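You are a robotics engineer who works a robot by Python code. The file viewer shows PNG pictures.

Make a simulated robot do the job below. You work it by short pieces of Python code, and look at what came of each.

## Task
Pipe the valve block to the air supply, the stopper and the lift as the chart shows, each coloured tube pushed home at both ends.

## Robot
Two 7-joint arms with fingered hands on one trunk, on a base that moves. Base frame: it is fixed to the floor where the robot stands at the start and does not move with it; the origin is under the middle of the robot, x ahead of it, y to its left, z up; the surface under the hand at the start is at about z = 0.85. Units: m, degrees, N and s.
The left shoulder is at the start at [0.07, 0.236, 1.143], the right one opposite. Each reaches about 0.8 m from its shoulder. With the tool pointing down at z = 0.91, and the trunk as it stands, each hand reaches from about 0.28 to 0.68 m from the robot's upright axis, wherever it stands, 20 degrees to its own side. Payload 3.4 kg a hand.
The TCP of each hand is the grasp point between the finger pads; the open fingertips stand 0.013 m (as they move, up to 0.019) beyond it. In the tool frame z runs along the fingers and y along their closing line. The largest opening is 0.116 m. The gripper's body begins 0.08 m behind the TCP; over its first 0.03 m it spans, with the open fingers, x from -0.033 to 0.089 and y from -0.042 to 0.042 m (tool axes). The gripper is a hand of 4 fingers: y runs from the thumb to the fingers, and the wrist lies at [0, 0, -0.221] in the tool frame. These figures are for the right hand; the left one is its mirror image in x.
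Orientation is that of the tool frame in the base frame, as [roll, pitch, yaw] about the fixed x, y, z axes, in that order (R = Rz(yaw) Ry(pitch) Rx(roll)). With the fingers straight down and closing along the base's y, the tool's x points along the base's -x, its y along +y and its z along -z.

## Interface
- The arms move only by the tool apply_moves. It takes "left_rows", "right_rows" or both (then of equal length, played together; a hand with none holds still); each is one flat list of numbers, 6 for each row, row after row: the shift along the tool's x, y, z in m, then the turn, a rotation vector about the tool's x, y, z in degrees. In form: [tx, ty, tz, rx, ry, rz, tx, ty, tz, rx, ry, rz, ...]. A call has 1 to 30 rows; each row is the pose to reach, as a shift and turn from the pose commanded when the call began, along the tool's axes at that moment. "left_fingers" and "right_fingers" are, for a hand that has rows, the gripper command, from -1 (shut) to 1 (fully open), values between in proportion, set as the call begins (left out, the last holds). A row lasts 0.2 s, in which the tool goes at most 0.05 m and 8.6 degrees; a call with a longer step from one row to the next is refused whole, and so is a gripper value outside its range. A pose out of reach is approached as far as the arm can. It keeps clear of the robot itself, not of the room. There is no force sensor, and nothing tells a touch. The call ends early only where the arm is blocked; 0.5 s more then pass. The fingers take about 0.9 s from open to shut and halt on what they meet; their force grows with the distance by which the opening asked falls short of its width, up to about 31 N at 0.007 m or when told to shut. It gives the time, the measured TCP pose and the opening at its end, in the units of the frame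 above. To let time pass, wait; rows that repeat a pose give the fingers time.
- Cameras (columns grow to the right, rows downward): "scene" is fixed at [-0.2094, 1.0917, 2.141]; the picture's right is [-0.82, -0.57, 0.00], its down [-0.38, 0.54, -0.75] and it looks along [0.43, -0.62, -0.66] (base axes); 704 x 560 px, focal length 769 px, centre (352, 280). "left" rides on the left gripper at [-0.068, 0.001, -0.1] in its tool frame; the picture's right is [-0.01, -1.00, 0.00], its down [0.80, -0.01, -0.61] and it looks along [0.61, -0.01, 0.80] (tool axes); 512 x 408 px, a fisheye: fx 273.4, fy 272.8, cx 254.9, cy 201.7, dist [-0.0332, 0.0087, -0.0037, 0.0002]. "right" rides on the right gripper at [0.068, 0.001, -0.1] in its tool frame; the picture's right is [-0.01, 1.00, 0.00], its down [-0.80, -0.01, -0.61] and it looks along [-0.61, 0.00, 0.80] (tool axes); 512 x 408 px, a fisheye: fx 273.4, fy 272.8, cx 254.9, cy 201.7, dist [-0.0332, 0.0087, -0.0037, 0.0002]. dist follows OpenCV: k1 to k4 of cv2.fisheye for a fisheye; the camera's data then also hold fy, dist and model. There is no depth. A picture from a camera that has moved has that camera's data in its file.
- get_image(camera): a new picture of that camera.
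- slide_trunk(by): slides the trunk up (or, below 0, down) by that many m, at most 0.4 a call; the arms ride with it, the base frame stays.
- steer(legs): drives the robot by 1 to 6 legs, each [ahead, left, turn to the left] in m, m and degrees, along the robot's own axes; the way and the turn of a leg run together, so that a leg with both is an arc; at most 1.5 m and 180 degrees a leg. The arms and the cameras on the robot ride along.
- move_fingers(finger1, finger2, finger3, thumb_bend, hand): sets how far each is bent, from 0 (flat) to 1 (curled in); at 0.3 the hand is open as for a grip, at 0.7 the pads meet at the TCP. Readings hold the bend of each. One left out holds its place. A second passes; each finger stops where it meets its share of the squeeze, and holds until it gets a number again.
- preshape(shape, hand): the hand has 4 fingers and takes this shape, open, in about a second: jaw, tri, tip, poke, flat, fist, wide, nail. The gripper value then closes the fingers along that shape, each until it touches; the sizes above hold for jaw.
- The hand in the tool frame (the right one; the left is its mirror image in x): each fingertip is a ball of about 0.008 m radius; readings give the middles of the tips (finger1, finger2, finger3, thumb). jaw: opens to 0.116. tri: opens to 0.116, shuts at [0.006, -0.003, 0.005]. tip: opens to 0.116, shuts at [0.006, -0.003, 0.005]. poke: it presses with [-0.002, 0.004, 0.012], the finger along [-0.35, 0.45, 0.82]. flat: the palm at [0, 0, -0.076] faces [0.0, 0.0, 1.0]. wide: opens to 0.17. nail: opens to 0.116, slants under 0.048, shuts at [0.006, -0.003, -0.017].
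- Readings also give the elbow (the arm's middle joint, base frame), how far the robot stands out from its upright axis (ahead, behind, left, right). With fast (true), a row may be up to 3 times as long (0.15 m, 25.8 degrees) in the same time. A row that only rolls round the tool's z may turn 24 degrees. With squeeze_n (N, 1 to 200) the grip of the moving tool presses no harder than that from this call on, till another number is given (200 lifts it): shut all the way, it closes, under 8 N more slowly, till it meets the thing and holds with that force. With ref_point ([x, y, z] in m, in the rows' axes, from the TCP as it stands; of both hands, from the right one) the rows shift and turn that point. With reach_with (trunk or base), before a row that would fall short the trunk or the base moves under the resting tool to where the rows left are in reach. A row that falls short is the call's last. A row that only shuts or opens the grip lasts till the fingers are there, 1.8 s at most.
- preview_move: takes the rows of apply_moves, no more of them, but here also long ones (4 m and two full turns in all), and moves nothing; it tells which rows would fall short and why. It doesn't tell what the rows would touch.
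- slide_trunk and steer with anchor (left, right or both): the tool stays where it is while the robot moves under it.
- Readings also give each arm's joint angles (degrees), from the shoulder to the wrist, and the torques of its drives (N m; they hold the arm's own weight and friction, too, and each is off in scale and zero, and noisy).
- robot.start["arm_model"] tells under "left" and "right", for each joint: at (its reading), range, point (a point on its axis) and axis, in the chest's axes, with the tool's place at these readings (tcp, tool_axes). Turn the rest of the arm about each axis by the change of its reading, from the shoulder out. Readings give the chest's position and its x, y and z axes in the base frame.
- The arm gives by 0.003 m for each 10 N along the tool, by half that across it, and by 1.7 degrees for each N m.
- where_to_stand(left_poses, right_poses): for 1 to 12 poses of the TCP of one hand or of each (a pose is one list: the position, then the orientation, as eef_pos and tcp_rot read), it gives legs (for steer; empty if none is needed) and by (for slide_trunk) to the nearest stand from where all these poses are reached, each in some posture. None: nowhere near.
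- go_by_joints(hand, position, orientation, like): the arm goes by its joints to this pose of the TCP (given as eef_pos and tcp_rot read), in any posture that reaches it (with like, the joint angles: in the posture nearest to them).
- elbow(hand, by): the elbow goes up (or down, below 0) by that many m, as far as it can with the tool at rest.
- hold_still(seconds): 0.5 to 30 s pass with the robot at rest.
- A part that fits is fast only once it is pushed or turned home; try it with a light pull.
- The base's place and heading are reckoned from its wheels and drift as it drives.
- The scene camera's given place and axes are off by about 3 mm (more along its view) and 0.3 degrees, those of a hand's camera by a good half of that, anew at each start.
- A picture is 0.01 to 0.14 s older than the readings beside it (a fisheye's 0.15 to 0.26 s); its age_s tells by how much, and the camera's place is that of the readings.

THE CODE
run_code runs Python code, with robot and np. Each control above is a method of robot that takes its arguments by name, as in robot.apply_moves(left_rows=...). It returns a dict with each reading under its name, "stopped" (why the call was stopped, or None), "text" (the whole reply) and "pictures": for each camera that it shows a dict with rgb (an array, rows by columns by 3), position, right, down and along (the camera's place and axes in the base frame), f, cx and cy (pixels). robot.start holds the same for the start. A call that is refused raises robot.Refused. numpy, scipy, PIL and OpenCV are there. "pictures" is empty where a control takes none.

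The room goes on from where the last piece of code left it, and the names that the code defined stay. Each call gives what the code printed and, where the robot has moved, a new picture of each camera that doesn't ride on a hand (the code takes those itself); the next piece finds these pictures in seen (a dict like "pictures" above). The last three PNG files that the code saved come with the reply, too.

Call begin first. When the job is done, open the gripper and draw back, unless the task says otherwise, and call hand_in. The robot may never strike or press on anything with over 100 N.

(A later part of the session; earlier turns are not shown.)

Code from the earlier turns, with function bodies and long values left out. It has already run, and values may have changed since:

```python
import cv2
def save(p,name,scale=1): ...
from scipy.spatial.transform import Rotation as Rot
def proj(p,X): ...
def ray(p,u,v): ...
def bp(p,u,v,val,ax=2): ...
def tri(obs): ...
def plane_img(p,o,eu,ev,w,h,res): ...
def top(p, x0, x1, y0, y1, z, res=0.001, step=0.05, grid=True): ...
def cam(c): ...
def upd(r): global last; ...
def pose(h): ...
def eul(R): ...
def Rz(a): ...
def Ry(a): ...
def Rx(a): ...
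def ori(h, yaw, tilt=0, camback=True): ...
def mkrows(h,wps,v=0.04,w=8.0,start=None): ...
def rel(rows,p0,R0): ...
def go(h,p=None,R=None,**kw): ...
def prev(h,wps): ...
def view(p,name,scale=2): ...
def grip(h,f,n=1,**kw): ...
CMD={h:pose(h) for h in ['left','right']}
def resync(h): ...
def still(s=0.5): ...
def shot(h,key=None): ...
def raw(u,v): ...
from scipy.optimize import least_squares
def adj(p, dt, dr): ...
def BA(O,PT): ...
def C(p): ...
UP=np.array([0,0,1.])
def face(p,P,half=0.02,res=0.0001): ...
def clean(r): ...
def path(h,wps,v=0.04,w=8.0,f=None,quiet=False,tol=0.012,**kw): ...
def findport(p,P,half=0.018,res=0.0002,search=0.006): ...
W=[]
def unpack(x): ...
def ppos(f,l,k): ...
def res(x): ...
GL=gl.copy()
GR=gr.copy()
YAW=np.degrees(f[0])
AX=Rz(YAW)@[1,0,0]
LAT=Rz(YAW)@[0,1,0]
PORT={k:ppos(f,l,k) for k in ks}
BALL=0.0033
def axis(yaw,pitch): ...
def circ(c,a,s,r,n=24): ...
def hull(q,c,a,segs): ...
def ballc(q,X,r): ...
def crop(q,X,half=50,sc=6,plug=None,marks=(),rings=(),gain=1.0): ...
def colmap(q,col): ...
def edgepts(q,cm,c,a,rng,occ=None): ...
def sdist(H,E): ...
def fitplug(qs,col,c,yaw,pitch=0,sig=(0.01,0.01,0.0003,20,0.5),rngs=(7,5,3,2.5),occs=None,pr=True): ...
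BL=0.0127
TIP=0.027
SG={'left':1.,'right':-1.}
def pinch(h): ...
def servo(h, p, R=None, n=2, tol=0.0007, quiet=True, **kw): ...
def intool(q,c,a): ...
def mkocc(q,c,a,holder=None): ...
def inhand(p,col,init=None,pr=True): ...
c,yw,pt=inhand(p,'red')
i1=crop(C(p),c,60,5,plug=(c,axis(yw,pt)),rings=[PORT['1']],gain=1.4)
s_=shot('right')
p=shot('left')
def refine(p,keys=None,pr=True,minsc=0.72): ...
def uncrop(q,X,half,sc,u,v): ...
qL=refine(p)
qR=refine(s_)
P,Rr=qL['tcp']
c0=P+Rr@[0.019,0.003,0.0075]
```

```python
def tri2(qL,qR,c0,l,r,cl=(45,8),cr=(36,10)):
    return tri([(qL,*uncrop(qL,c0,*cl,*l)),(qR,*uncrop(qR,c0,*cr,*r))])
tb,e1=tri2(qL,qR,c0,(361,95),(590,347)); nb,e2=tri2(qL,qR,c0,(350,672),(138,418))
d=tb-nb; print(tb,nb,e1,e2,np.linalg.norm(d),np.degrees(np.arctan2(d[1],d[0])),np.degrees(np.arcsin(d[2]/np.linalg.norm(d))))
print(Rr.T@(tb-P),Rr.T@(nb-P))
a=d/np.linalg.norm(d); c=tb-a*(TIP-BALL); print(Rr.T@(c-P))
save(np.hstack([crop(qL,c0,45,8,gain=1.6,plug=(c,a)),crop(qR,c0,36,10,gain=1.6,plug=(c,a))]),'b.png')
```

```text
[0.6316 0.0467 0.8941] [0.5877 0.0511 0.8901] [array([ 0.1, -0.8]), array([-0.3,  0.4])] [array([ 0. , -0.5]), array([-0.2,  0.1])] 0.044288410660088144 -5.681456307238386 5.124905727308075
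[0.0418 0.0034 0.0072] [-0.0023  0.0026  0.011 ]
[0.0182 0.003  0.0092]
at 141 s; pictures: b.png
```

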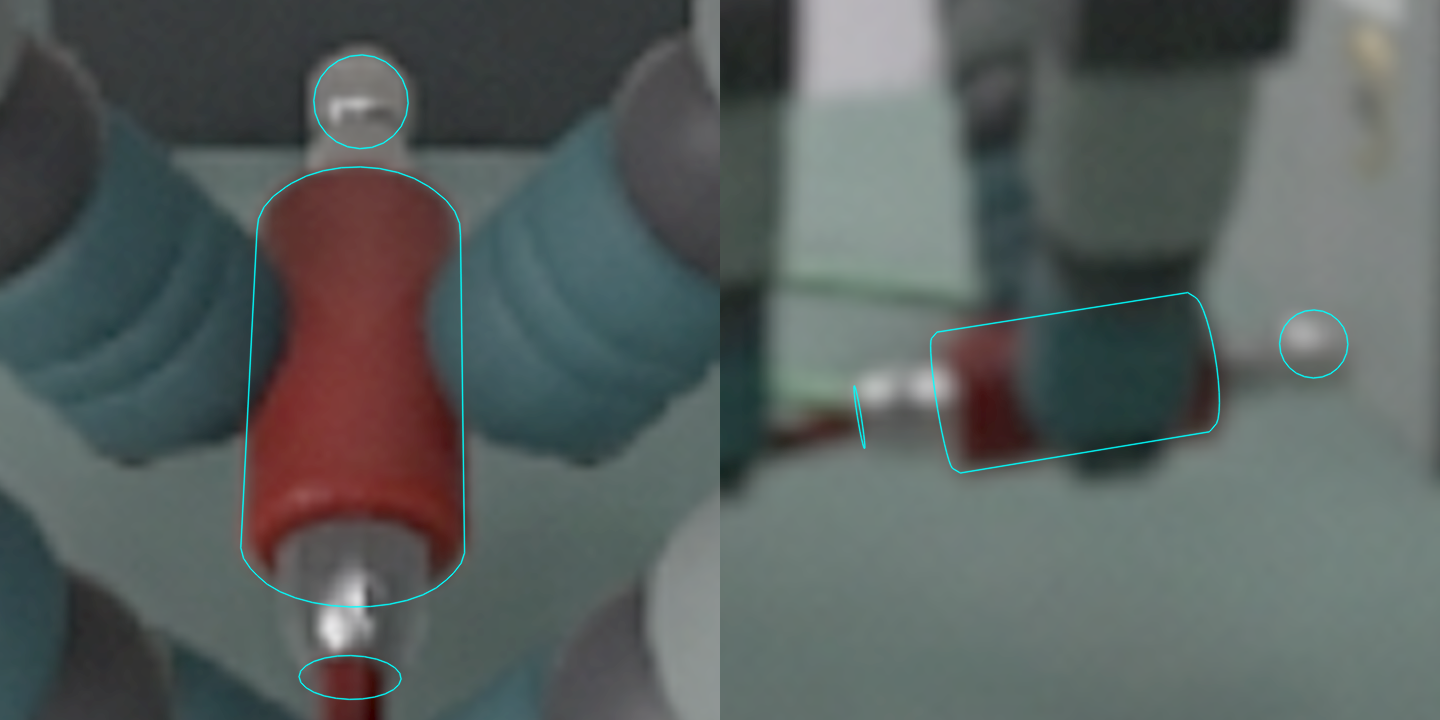

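```python
HOLD={}
HOLD['left']=dict(ball=Rr.T@(tb-P),a=Rr.T@a,col='red')
def aimR(h,frac=1.0):
    at=HOLD[h]['a']; R0=ori(h,YAW,0); a0=R0@at
    yw=np.degrees(np.arctan2(a0[1],a0[0])); pt=np.degrees(np.arcsin(a0[2]))
    return ori(h,YAW-(yw-YAW),-pt*frac)
def balloff(h,q,k):
    P,Rr=q['tcp']; b=P+Rr@HOLD[h]['ball']; d=b-PORT[k]
    return np.array([d@AX+BALL,d@LAT,d[2]])
def nudge(h,d,**kw):
    return go(h,CMD[h][0]+d[0]*AX+d[1]*LAT+d[2]*UP,None,quiet=True,**kw)
def look(h,k,pr=False):
    p=shot(h); q=refine(p,pr=pr); return p,q,balloff(h,q,k)
def heldcrop(h,q,k,half=45,sc=8,gain=1.6,qq=None):
    P,Rr=q['tcp']; a=Rr@HOLD[h]['a']; b=P+Rr@HOLD[h]['ball']; c=b-a*(TIP-BALL)
    return crop(q if qq is None else qq,c+a*0.008,half,sc,plug=(c,a),rings=[PORT[k]],gain=gain)
def approach(h,k,gap=0.005,R=None,n=5,tol=0.0004):
    if R is not None:
        go(h,PORT[k]-AX*(gap+0.003+BALL)-R@HOLD[h]['ball'],R,v=0.01,quiet=True)
    for i in range(n):
        p,q,o=look(h,k); e=np.array([-gap,0,0])-o; print(' off',(o*1000).round(2))
        if abs(e[1])<tol and abs(e[2])<tol and abs(e[0])<0.0015: break
        if i<n-1: nudge(h,e*0.85,v=0.003)
    return p,q,o
Rn=aimR('left',0.6); print(eul(Rn))
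p,q,o=approach('left','1',0.005,Rn)
s_=shot('right'); qR=refine(s_)
save(np.hstack([heldcrop('left',q,'1',45,8),heldcrop('left',q,'1',36,10,qq=qR)]),'b.png')
```

```text
[180.       3.0074  -3.4109]
 off [-8.76 -0.89 -1.1 ]
 off [-4.38 -0.56  2.17]
 off [-4.52  1.43 -0.95]
 off [-5.13  1.13  0.18]
 off [-6.04 -1.88 -1.3 ]
refine right ['5'] [-1.    1.14 -0.29 -0.04 -0.05 -0.03] [-0.  0.]
at 148 s; pictures: scene, b.png
```

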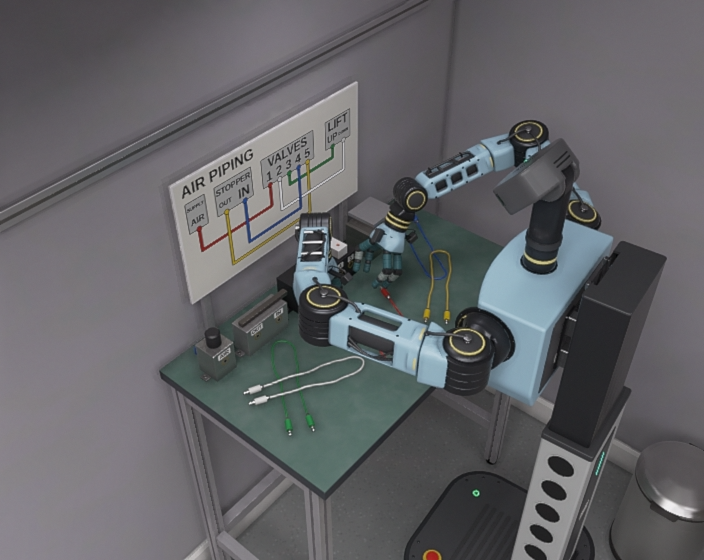

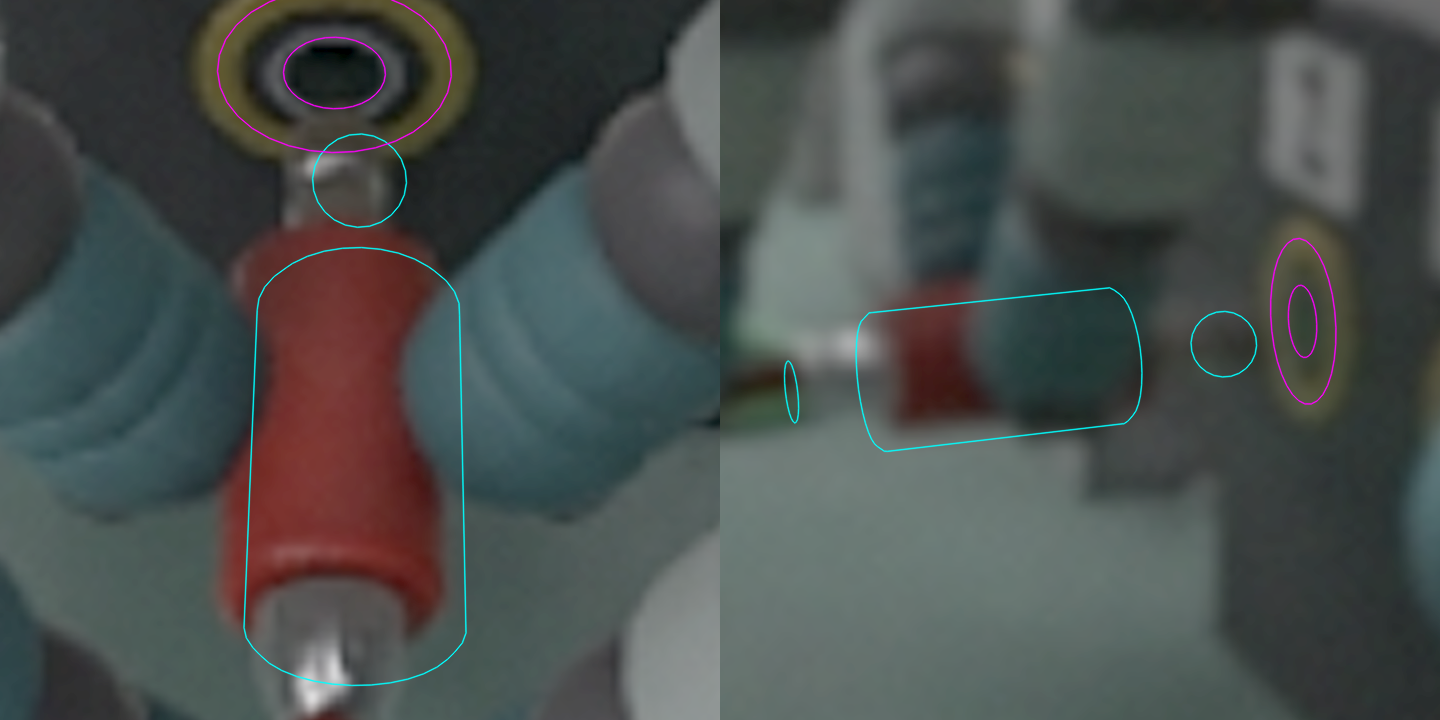

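```python
def camM(q):
    M=np.stack([q['right'],q['down'],q['along']],1); U,_,Vt=np.linalg.svd(M); return U@Vt
MOUNT={}
for h in ['left','right']:
    ps=[x for x in W if x['hand']==h]
    t=np.mean([x['tcp'][1].T@(x['position']-x['tcp'][0]) for x in ps],0); t=(t+np.array([-0.068*SG[h],0.001,-0.1]))/2
    Rm=Rot.from_matrix([x['tcp'][1].T@camM(x) for x in ps]).mean().as_matrix()
    g_=GL if h=='left' else GR
    MOUNT[h]=(t+Rm@g_[:3],Rm@Rot.from_rotvec(g_[3:]).as_matrix())
def tcpcam(q):
    t,Rm=MOUNT[q['hand']]; Rr=camM(q)@Rm.T; return q['position']-Rr@t,Rr
_C=C
def C(p):
    g_=GL if p.get('hand','left')=='left' else GR
    q=adj(p,g_[:3],g_[3:])
    if 'hand' in p: q['tcp']=tcpcam(q)
    return q
def refine(p,keys=None,pr=True,minsc=0.72):
    q=C(p); ob=[]
    for k in (keys or PORT):
        uv=proj(q,PORT[k]); d=PORT[k]-q['position']
        if 20<uv[0]<490 and 20<uv[1]<335 and np.linalg.norm(d)<0.36:
            hc,rc,sc=findport(q,PORT[k]); cosang=d@AX/np.linalg.norm(d)
            if sc>minsc and np.linalg.norm(rc-PORT[k])<0.007:
                ob.append((k,proj(q,rc),0.0004))
    if not ob:
        print('no ports'); return q
    def res(x):
        qq=adj(q,x[:3]*1e-3,np.radians(x[3:]))
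        return np.concatenate([x[:3]/0.8,x[3:]/0.13]+[(proj(qq,PORT[k]-AX*o)-uv)/0.25 for k,uv,o in ob])
    s=least_squares(res,np.zeros(6),loss='soft_l1'); x=s.x
    if pr: print('refine',p['hand'],[o[0] for o in ob],x.round(2),(s.fun[6:]*0.25).round(1))
    q2=adj(q,x[:3]*1e-3,np.radians(x[3:])); q2['tcp']=tcpcam(q2); q2['nports']=[o[0] for o in ob]
    return q2
P,Rr=tcpcam(qL); HOLD['left']=dict(ball=Rr.T@(tb-P),a=Rr.T@a,col='red'); print(HOLD)
p,q,o=look('left','1',True); print(o*1000)
save(np.hstack([heldcrop('left',q,'1',45,8),heldcrop('left',q,'1',36,10,qq=qR)]),'b.png')
```

```text
{'left': {'ball': array([0.0414, 0.0019, 0.007 ]), 'a': array([ 0.996 ,  0.0186, -0.0869]), 'col': 'red'}}
refine left ['OUT', '1', '4', '5'] [ 0.07 -0.75  0.31  0.05 -0.05 -0.07] [-0.1  0.   0.1 -0.1 -0.1  0.1  0.1  0. ]
[-5.6515 -0.259  -0.0166]
at 148 s; pictures: scene, b.png
```

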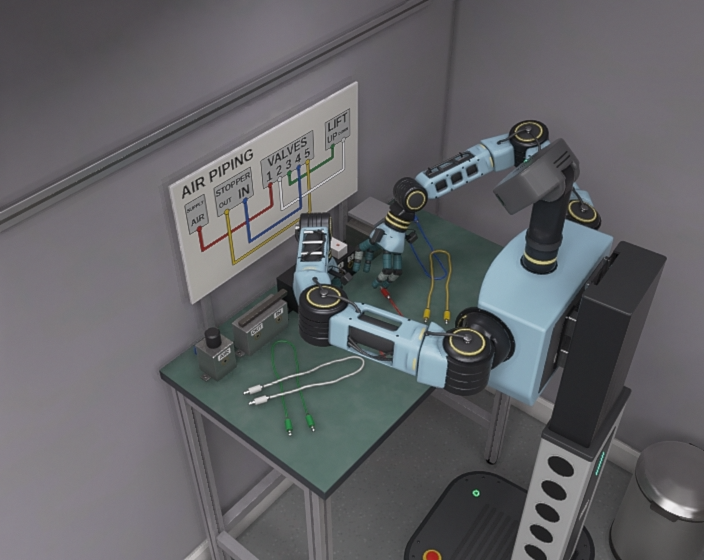

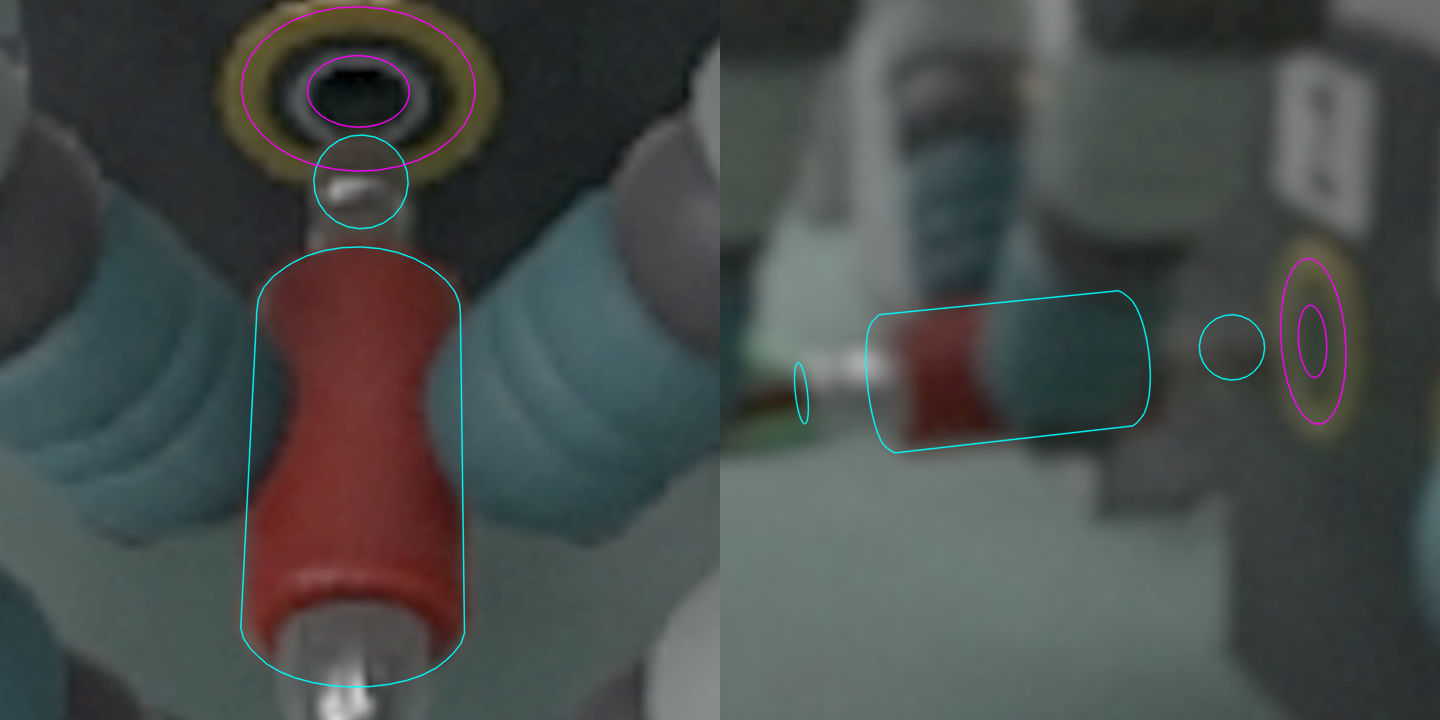

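```python
def both(h,k,side=None,name='b.png'):
    p,q,o=look(h,k); print('off',(o*1000).round(2),'pose-cmd',(np.array([AX,LAT,UP])@(pose(h)[0]-CMD[h][0])*1000).round(1),q.get('nports'),p['tips'][1:3].ravel())
    ims=[heldcrop(h,q,k,45,8)]
    if side:
        qs=refine(shot(side),pr=False); ims.append(heldcrop(h,q,k,36,10,qq=qs))
    save(np.hstack(ims),name); return p,q,o
nudge('left',[0.004,0.0002,0],v=0.002); p,q,o=both('left','1','right','a.png')
nudge('left',[0.006,-o[1]*0.6,-o[2]*0.6],v=0.002); p,q,o=both('left','1','right','b.png')
```

```text
off [-2.01 -0.71 -0.05] pose-cmd [-0.2 -1.8  0.9] ['OUT', '1', '4', '5'] [ 0.0195  0.0135  0.0052  0.0183 -0.0088  0.0047]
off [ 4.21 -1.05  0.08] pose-cmd [ 0.1 -2.2 -0.2] ['OUT', '4', '5'] [ 0.019   0.008   0.0031  0.0192 -0.0029  0.002 ]
at 153 s; pictures: scene, a.png, b.png
```

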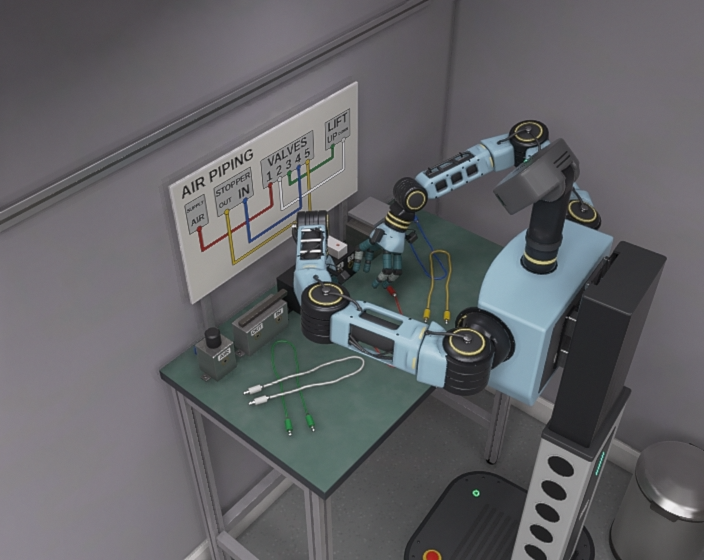

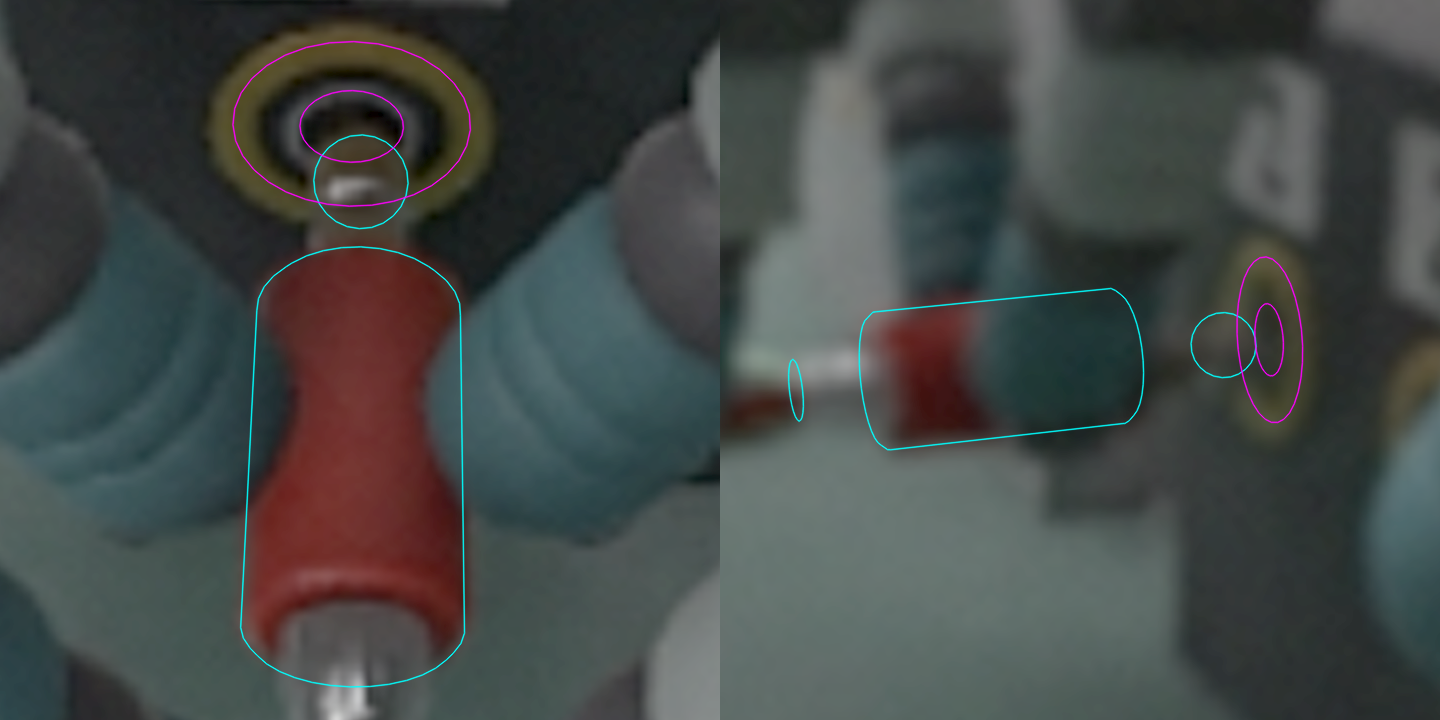

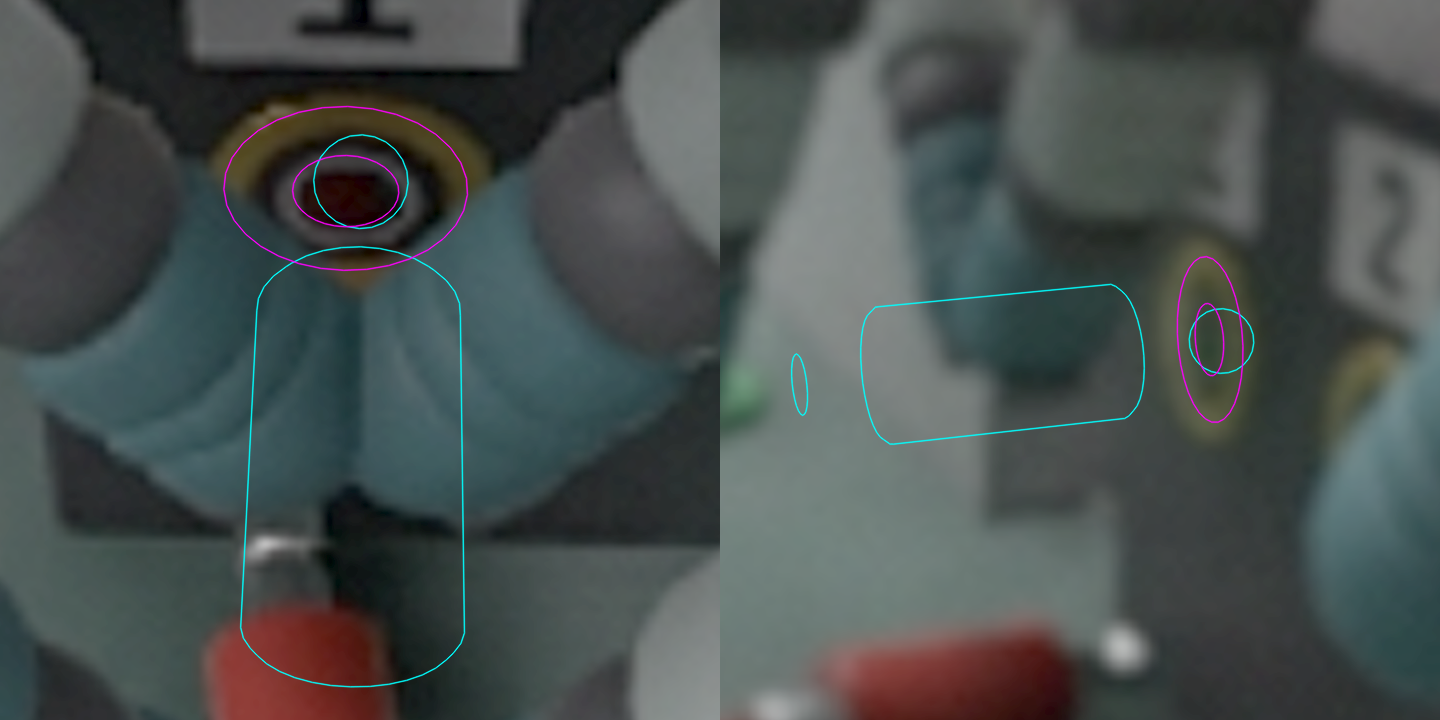

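```python
go('left',CMD['left'][0]-AX*0.05+[0,0,0.02],ori('left',YAW,0),v=0.015)
grip('left',-0.5)
p=shot('left'); view(p,'a.png')
# turn the left hand so that the right camera sees the pinch plane face-on
go('left',[0.55,0.075,0.935],ori('left',-100,0),v=0.02)
go('right',[0.55,-0.045,0.915],ori('right',85,32),v=0.02,f=0.3)
ims=[]
for s in ['jaw','nail']:
    upd(robot.preshape(shape=s,hand='left')); grip('left',-0.76)
    p=shot('left'); s_=shot('right'); P,Rr=p['tcp']
    print(s,p['tips'])
    ims.append(crop(C(s_),P+Rr@p['tips'][1:3].mean(0),70,5,gain=1.5,marks=[P+Rr@t for t in p['tips']]))
save(np.hstack(ims),'b.png'); save(np.ascontiguousarray(s_['rgb'][::-1,::-1]),'c.png',2)
```

```text
left at [0.5788 0.0531 0.9253] [180.   -0.1  -4.7] err [-0.1 -3.5  1.2] [-0.  -0.1 -0.2] w 0.0001 j [93.3, 23.3, -95.4, 89.0, 92.9, -85.9, -29.3]
left at [0.5485 0.0747 0.9349] [179.8   0.  -99.9] err [-1.5 -0.3 -0.1] [0.  0.2 0.1] w 0.0277 j [93.4, 30.2, -92.9, 99.3, 92.7, -88.2, -120.9]
right at [ 0.5507 -0.0466  0.9117] [-179.8   31.8  -94.9] err [ 0.7 -1.6 -3.3] [-0.2 -0.2 -0. ] w 0.0746 j [100.3, 44.0, -111.1, 107.6, 109.6, -46.1, -122.0]
jaw [[-0.0186  0.0153  0.0049]
 [ 0.0196  0.0147  0.005 ]
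 [ 0.0196 -0.0149  0.0047]
 [-0.0182 -0.0155  0.0047]]
nail [[-0.0194  0.0152 -0.018 ]
 [ 0.019   0.0144 -0.0176]
 [ 0.0198 -0.015  -0.0164]
 [-0.0188 -0.0146 -0.0171]]
at 168 s; pictures: scene, a.png, b.png, c.png
```

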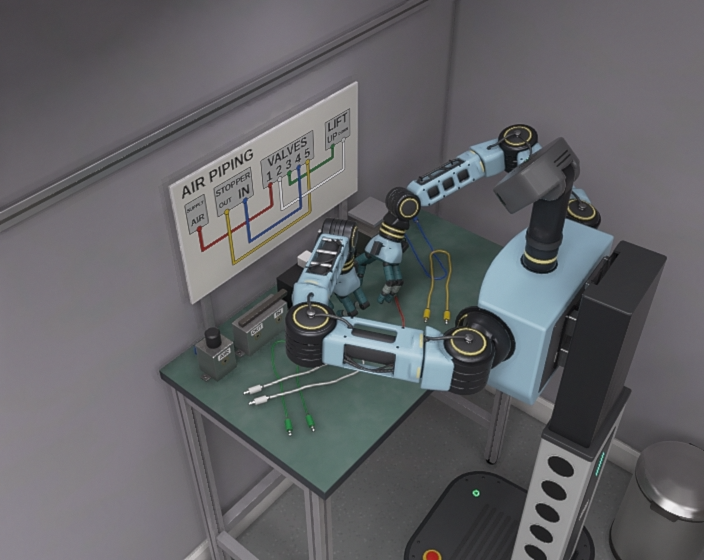

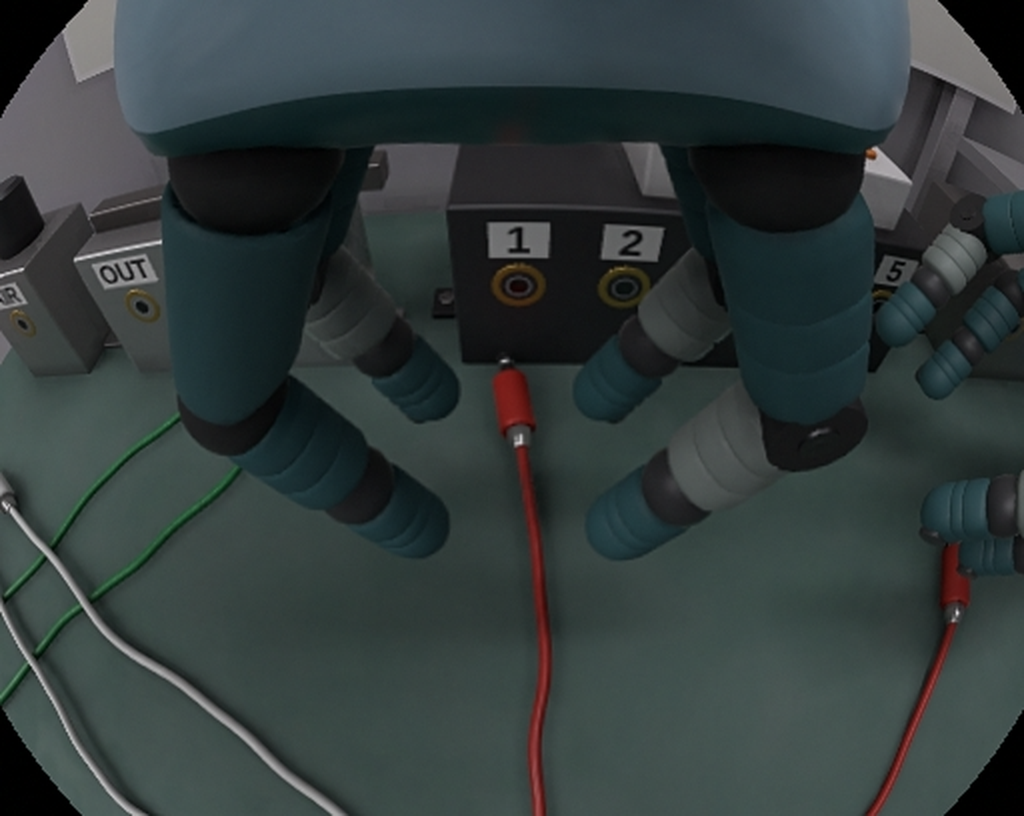

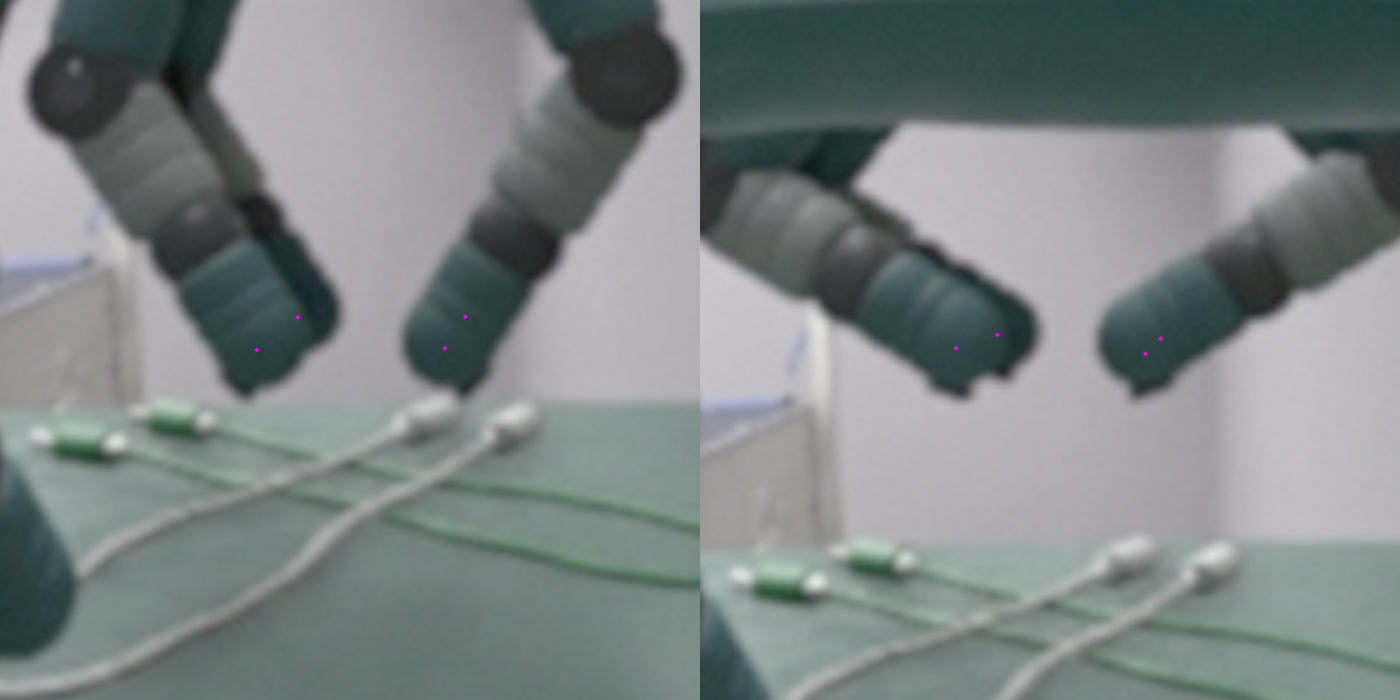

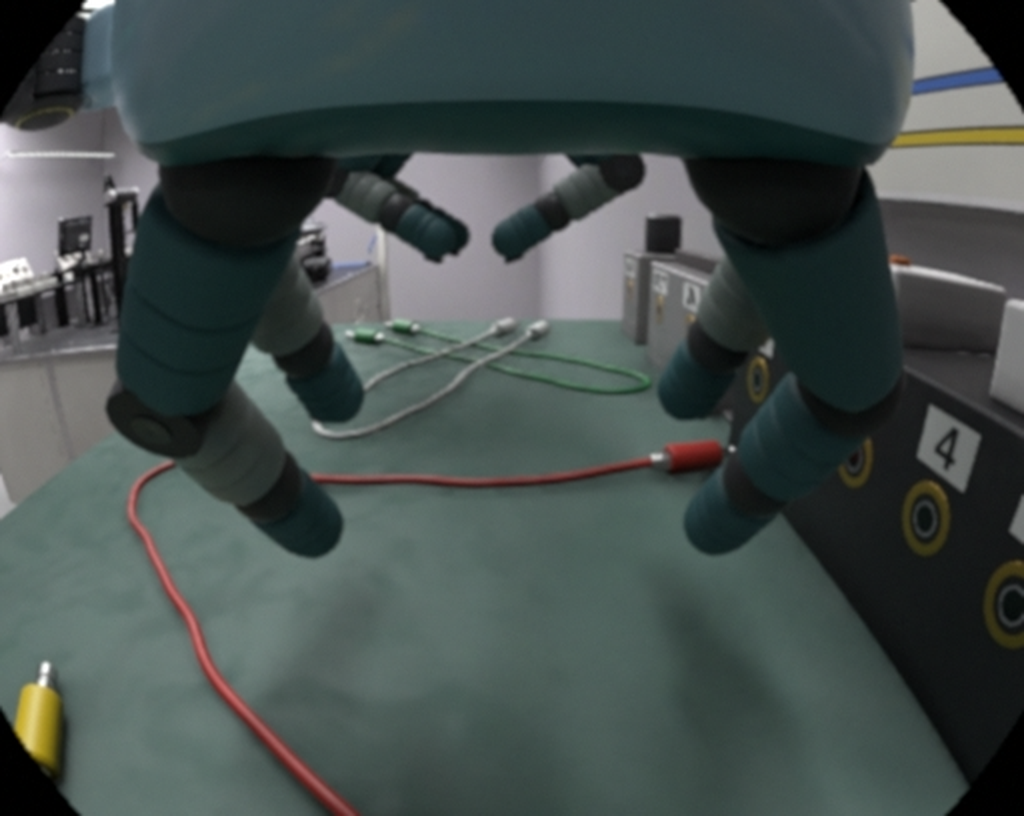

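```python
go('right',[0.565,-0.10,0.905],ori('right',72,32),v=0.02,f=0.0,quiet=True)
go('left',[0.585,0.055,0.92],ori('left',YAW,0),v=0.02,f=-0.45)
p=shot('left'); q=refine(p); view(p,'a.png')
print(p['tips'])
def blobs(q,col,thr=None,z=0.857):
    cm=colmap(q,col); thr={'red':0.2,'green':0.14,'blue':0.14,'yellow':0.2,'white':0.55}[col] if thr is None else thr
    m=(cm>thr).astype(np.uint8); dt=cv2.distanceTransform(m,cv2.DIST_L2,5); out=[]
    n,lab=cv2.connectedComponents((dt>3.6).astype(np.uint8))
    for i in range(1,n):
        vs,us=np.nonzero(lab==i)
        if len(us)<8: continue
        X=np.array([bp(q,u,v,z) for u,v in zip(us[::max(1,len(us)//60)],vs[::max(1,len(us)//60)])]); c=X.mean(0)
        w,v=np.linalg.eigh(np.cov((X-c)[:,:2].T)); out.append((c,np.degrees(np.arctan2(v[1,1],v[0,1])),len(us)))
    return out
print(blobs(q,'red'))
```

```text
left at [0.5837 0.0534 0.9208] [-180.     0.2   -4.5] err [-1.3 -1.6  0.8] [ 0.   0.2 -0. ] w 0.0315 j [93.1, 22.6, -95.9, 87.1, 93.1, -85.4, -30.2]
refine left ['1'] [ 0.3  -0.41  0.09  0.04  0.03 -0.01] [ 0. -0.]
[[-0.0185  0.0246 -0.0167]
 [ 0.0193  0.024  -0.0177]
 [ 0.019  -0.0249 -0.0174]
 [-0.0178 -0.0242 -0.0163]]
[(array([ 0.5329, -0.1164,  0.857 ]), np.float64(79.49290720269259), 8), (array([0.645 , 0.0512, 0.857 ]), np.float64(-177.23793205804864), 257)]
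at 173 s; pictures: scene, a.png
```

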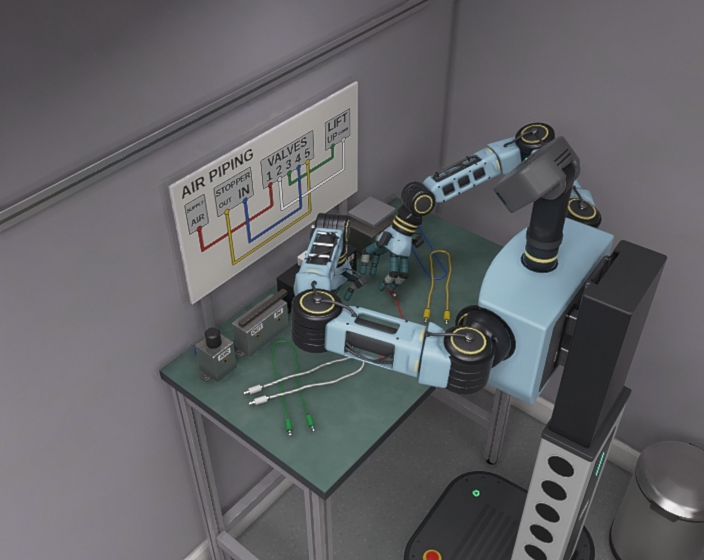

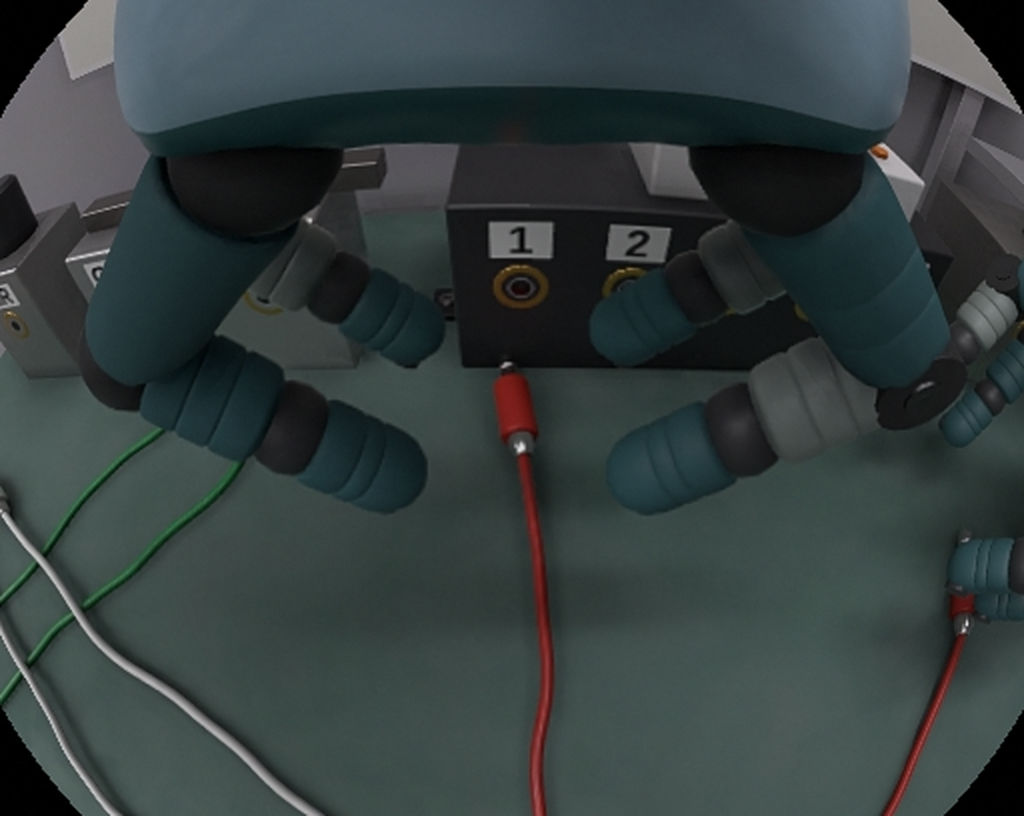

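```python
c,yw,pt=fitplug([q],'red',[0.643,0.051,0.857],2,occs=[mkocc(q,np.array([0.643,0.051,0.857]),axis(2,0))])
R=ori('left',yw,0); a=axis(yw,0)
pn=np.array([0.019,0,-0.0175])
G=c-0.002*a; G[2]=0.8595; T=G-R@pn
servo('left',T+[0,0,0.012],R,f=-0.62,v=0.015)
p=shot('left'); q=C(p); c,yw,pt=fitplug([q],'red',c,yw,occs=[mkocc(q,c,a,p)]); print(intool(q,c,axis(yw,pt)),p['tips'])
ims=[crop(q,c,60,5,plug=(c,axis(yw,pt)),gain=1.5)]
ct,at=intool(q,c,axis(yw,pt))
P,Rr=q['tcp']; d=Rr@np.array([ct[0]-0.021,ct[1],0]); d[2]=0
go('left',CMD['left'][0]+d-[0,0,0.008],v=0.004,quiet=True)
for i in range(6):
    p=shot('left'); q=C(p); print('cmd z %.4f meas %.4f cam %.4f'%(CMD['left'][0][2],p['tcp'][0][2],q['tcp'][0][2]),p['tips'][:,2])
    if i<5: nudge('left',[0,0,-0.001])
ims.append(crop(q,c,60,5,plug=(c,axis(yw,pt)),gain=1.5)); save(np.hstack(ims),'b.png')
```

```text
fit [0.6426 0.0511 0.857 ] [ 4. -0.] n [65] bias [-0.08] med 0.13px
left servo err [ 0.3 -0.4 -0.2] cmd-p [0.2 0.4 0.6]
fit [0.6448 0.0502 0.8572] [3.9 0.1] n [89] bias [-0.62] med 0.56px
(array([ 0.0215, -0.0013, -0.0025]), array([ 1.    , -0.0035, -0.0036])) [[-0.0189  0.019  -0.018 ]
 [ 0.0194  0.0197 -0.018 ]
 [ 0.0188 -0.0188 -0.0171]
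 [-0.0185 -0.0193 -0.0174]]
cmd z 0.8466 meas 0.8462 cam 0.8466 [-0.018  -0.018  -0.0171 -0.0174]
cmd z 0.8456 meas 0.8446 cam 0.8450 [-0.018  -0.018  -0.0171 -0.0174]
cmd z 0.8446 meas 0.8435 cam 0.8443 [-0.018  -0.018  -0.0171 -0.0174]
cmd z 0.8436 meas 0.8427 cam 0.8440 [-0.018  -0.018  -0.0171 -0.0174]
cmd z 0.8426 meas 0.8425 cam 0.8430 [-0.018  -0.018  -0.0171 -0.0174]
cmd z 0.8416 meas 0.8429 cam 0.8433 [-0.018  -0.018  -0.0171 -0.0174]
at 183 s; pictures: scene, b.png
```

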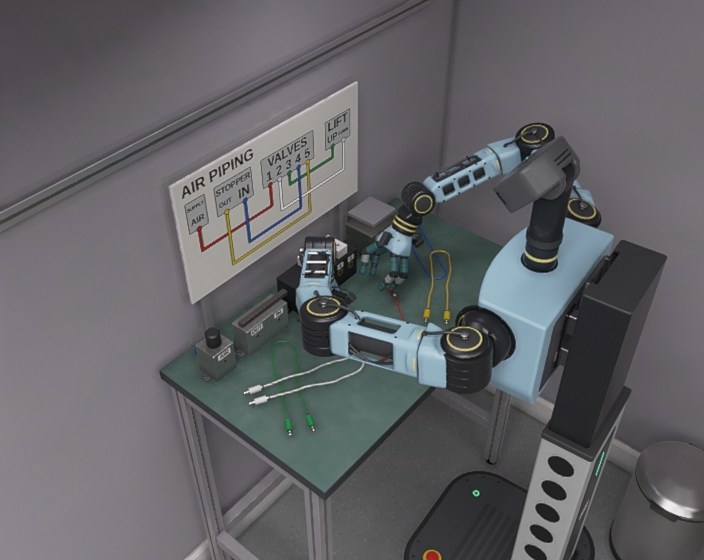

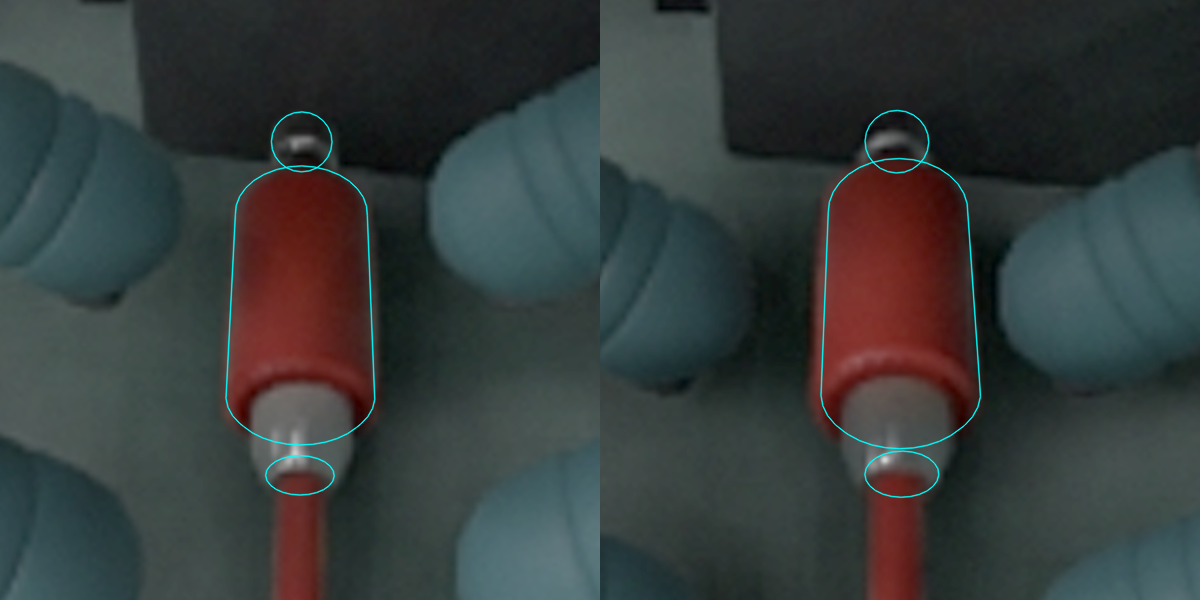

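```python
BR=0.007; BODY=[(-BL,BR-0.0005),(-BL+0.0006,BR),(BL-0.0006,BR),(BL,BR-0.0005)]
nudge('left',[0,-0.0015,0.0012])
r=grip('left',-1,squeeze_n=10); print(r['left_fingertips'],r['left_gripper_width'])
def pcrop(h,p,half=60,sc=5):
    q=C(p); P,Rr=q['tcp']; return crop(q,P+Rr@np.array([0.019*SG[h],0,p['tips'][1,2]+0.003]),half,sc,gain=1.5)
p=shot('left'); ims=[pcrop('left',p,55,4)]; print(p['tips'])
still(1.0);p=shot('left'); ims.append(pcrop('left',p,55,4)); print(p['tips'])
nudge('left',[-0.008,0,0.006],v=0.004)
p=shot('left'); ims.append(pcrop('left',p,55,4)); print(p['tips'])
s_=shot('right'); P,Rr=p['tcp']
save(np.hstack(ims),'a.png'); save(crop(C(s_),P+Rr@pn,50,8,gain=1.5,marks=[P+Rr@t for t in p['tips']]),'b.png')
```

```text
[[-0.019, 0.0072, -0.016], [0.0198, 0.0127, -0.0179], [0.0192, -0.0124, -0.0181], [-0.0187, -0.0055, -0.0158]] 0.0
[[-0.019   0.0072 -0.016 ]
 [ 0.0198  0.0127 -0.0179]
 [ 0.0194 -0.0112 -0.0179]
 [-0.0187 -0.0055 -0.0158]]
[[-0.019   0.0072 -0.016 ]
 [ 0.0198  0.0127 -0.0179]
 [ 0.0194 -0.0112 -0.0179]
 [-0.0187 -0.0055 -0.0158]]
[[-0.019   0.0072 -0.016 ]
 [ 0.0198  0.0127 -0.0179]
 [ 0.0194 -0.0112 -0.0179]
 [-0.0187 -0.0055 -0.0158]]
at 191 s; pictures: scene, a.png, b.png
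```

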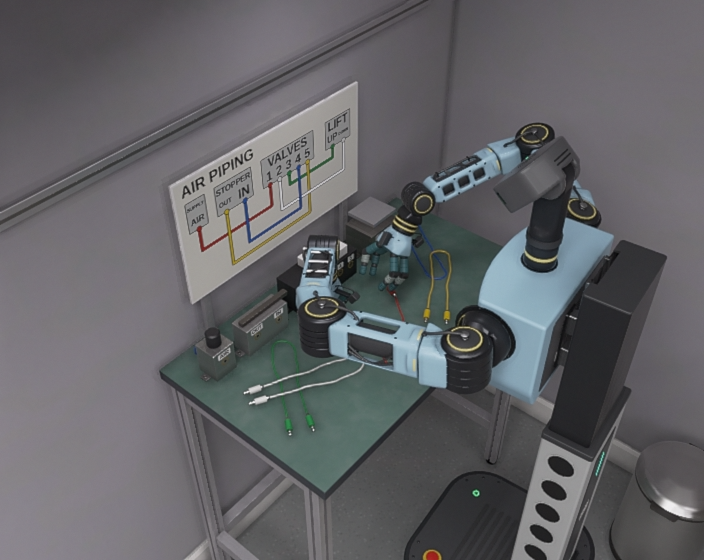

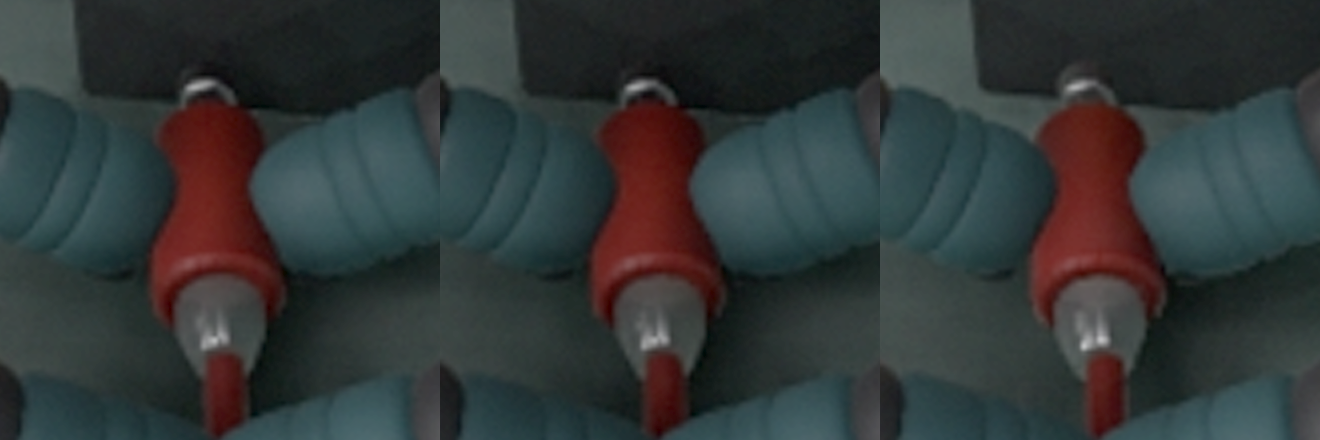

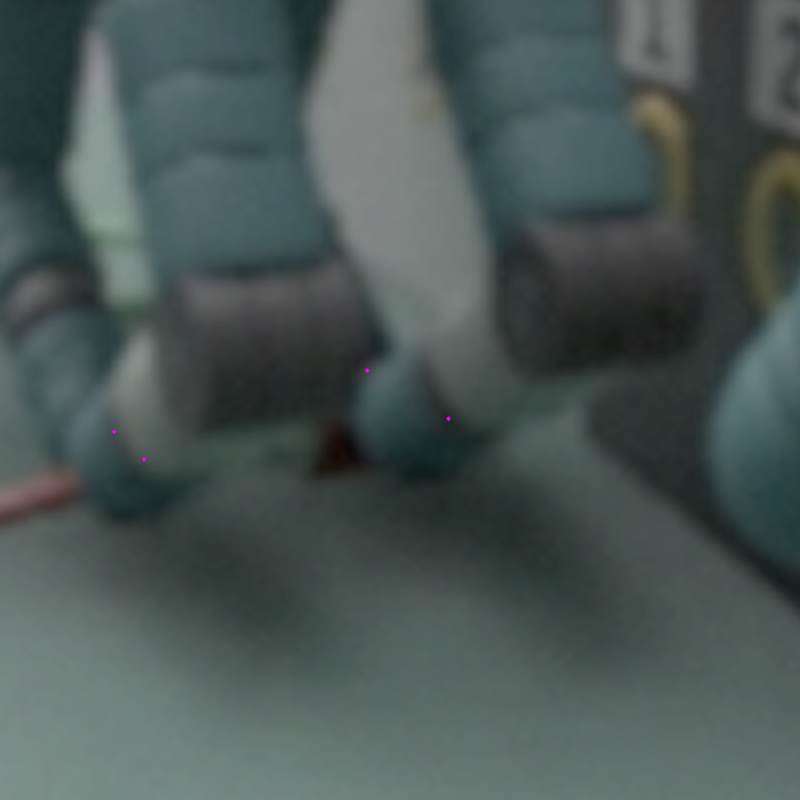

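```python
P0,R0=CMD['left']; Rn=ori('left',YAW-1.5,0); G=P0+R0@pn
go('left',G-Rn@pn-[0,0,0.002],Rn,w=3,quiet=True)
def facegap(h,p):
    q=refine(p,pr=False); P,Rr=q['tcp']; return (PORT['1']-(P+Rr@np.array([0.019*SG[h],0,p['tips'][1,2]])))@AX
p=shot('left'); g0=facegap('left',p); print(g0)
nudge('left',[g0-0.031,0,0],v=0.003)
ims=[]
for i in range(8):
    p=shot('left'); print(i,'pinch to face %.1f'%(facegap('left',p)*1000),'meas-cmd %.1f'%((p['tcp'][0]-CMD['left'][0])@AX*1000),p['tips'][1:3].ravel()); ims.append(pcrop('left',p,45,4))
    if p['tips'][1,1]-p['tips'][2,1]<0.019: break
    if i<7: nudge('left',[0.001,0,0])
while len(ims)<8: ims.append(ims[0]*0)
save(np.vstack([np.hstack(ims[:4]),np.hstack(ims[4:])]),'a.png')
```

```text
0.035460001315173635
0 pinch to face 31.6 meas-cmd -0.0 [ 0.0198  0.0127 -0.0179  0.0194 -0.0112 -0.0179]
1 pinch to face 30.8 meas-cmd -0.2 [ 0.0198  0.0127 -0.0179  0.0194 -0.0112 -0.0179]
2 pinch to face 29.4 meas-cmd 0.2 [ 0.0198  0.0127 -0.0179  0.0194 -0.0112 -0.0179]
3 pinch to face 29.4 meas-cmd 0.9 [ 0.0198  0.0127 -0.0179  0.0194 -0.0112 -0.0179]
4 pinch to face 27.8 meas-cmd 1.8 [ 0.0198  0.0127 -0.0179  0.0194 -0.0112 -0.0179]
5 pinch to face 27.4 meas-cmd -0.7 [ 0.0198  0.0127 -0.0179  0.0194 -0.0112 -0.0179]
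6 pinch to face 27.1 meas-cmd -1.8 [ 0.0198  0.0127 -0.0179  0.0194 -0.0112 -0.0179]
7 pinch to face 26.3 meas-cmd -1.7 [ 0.0198  0.0127 -0.0179  0.0194 -0.0112 -0.0179]
at 212 s; pictures: scene, a.png
```

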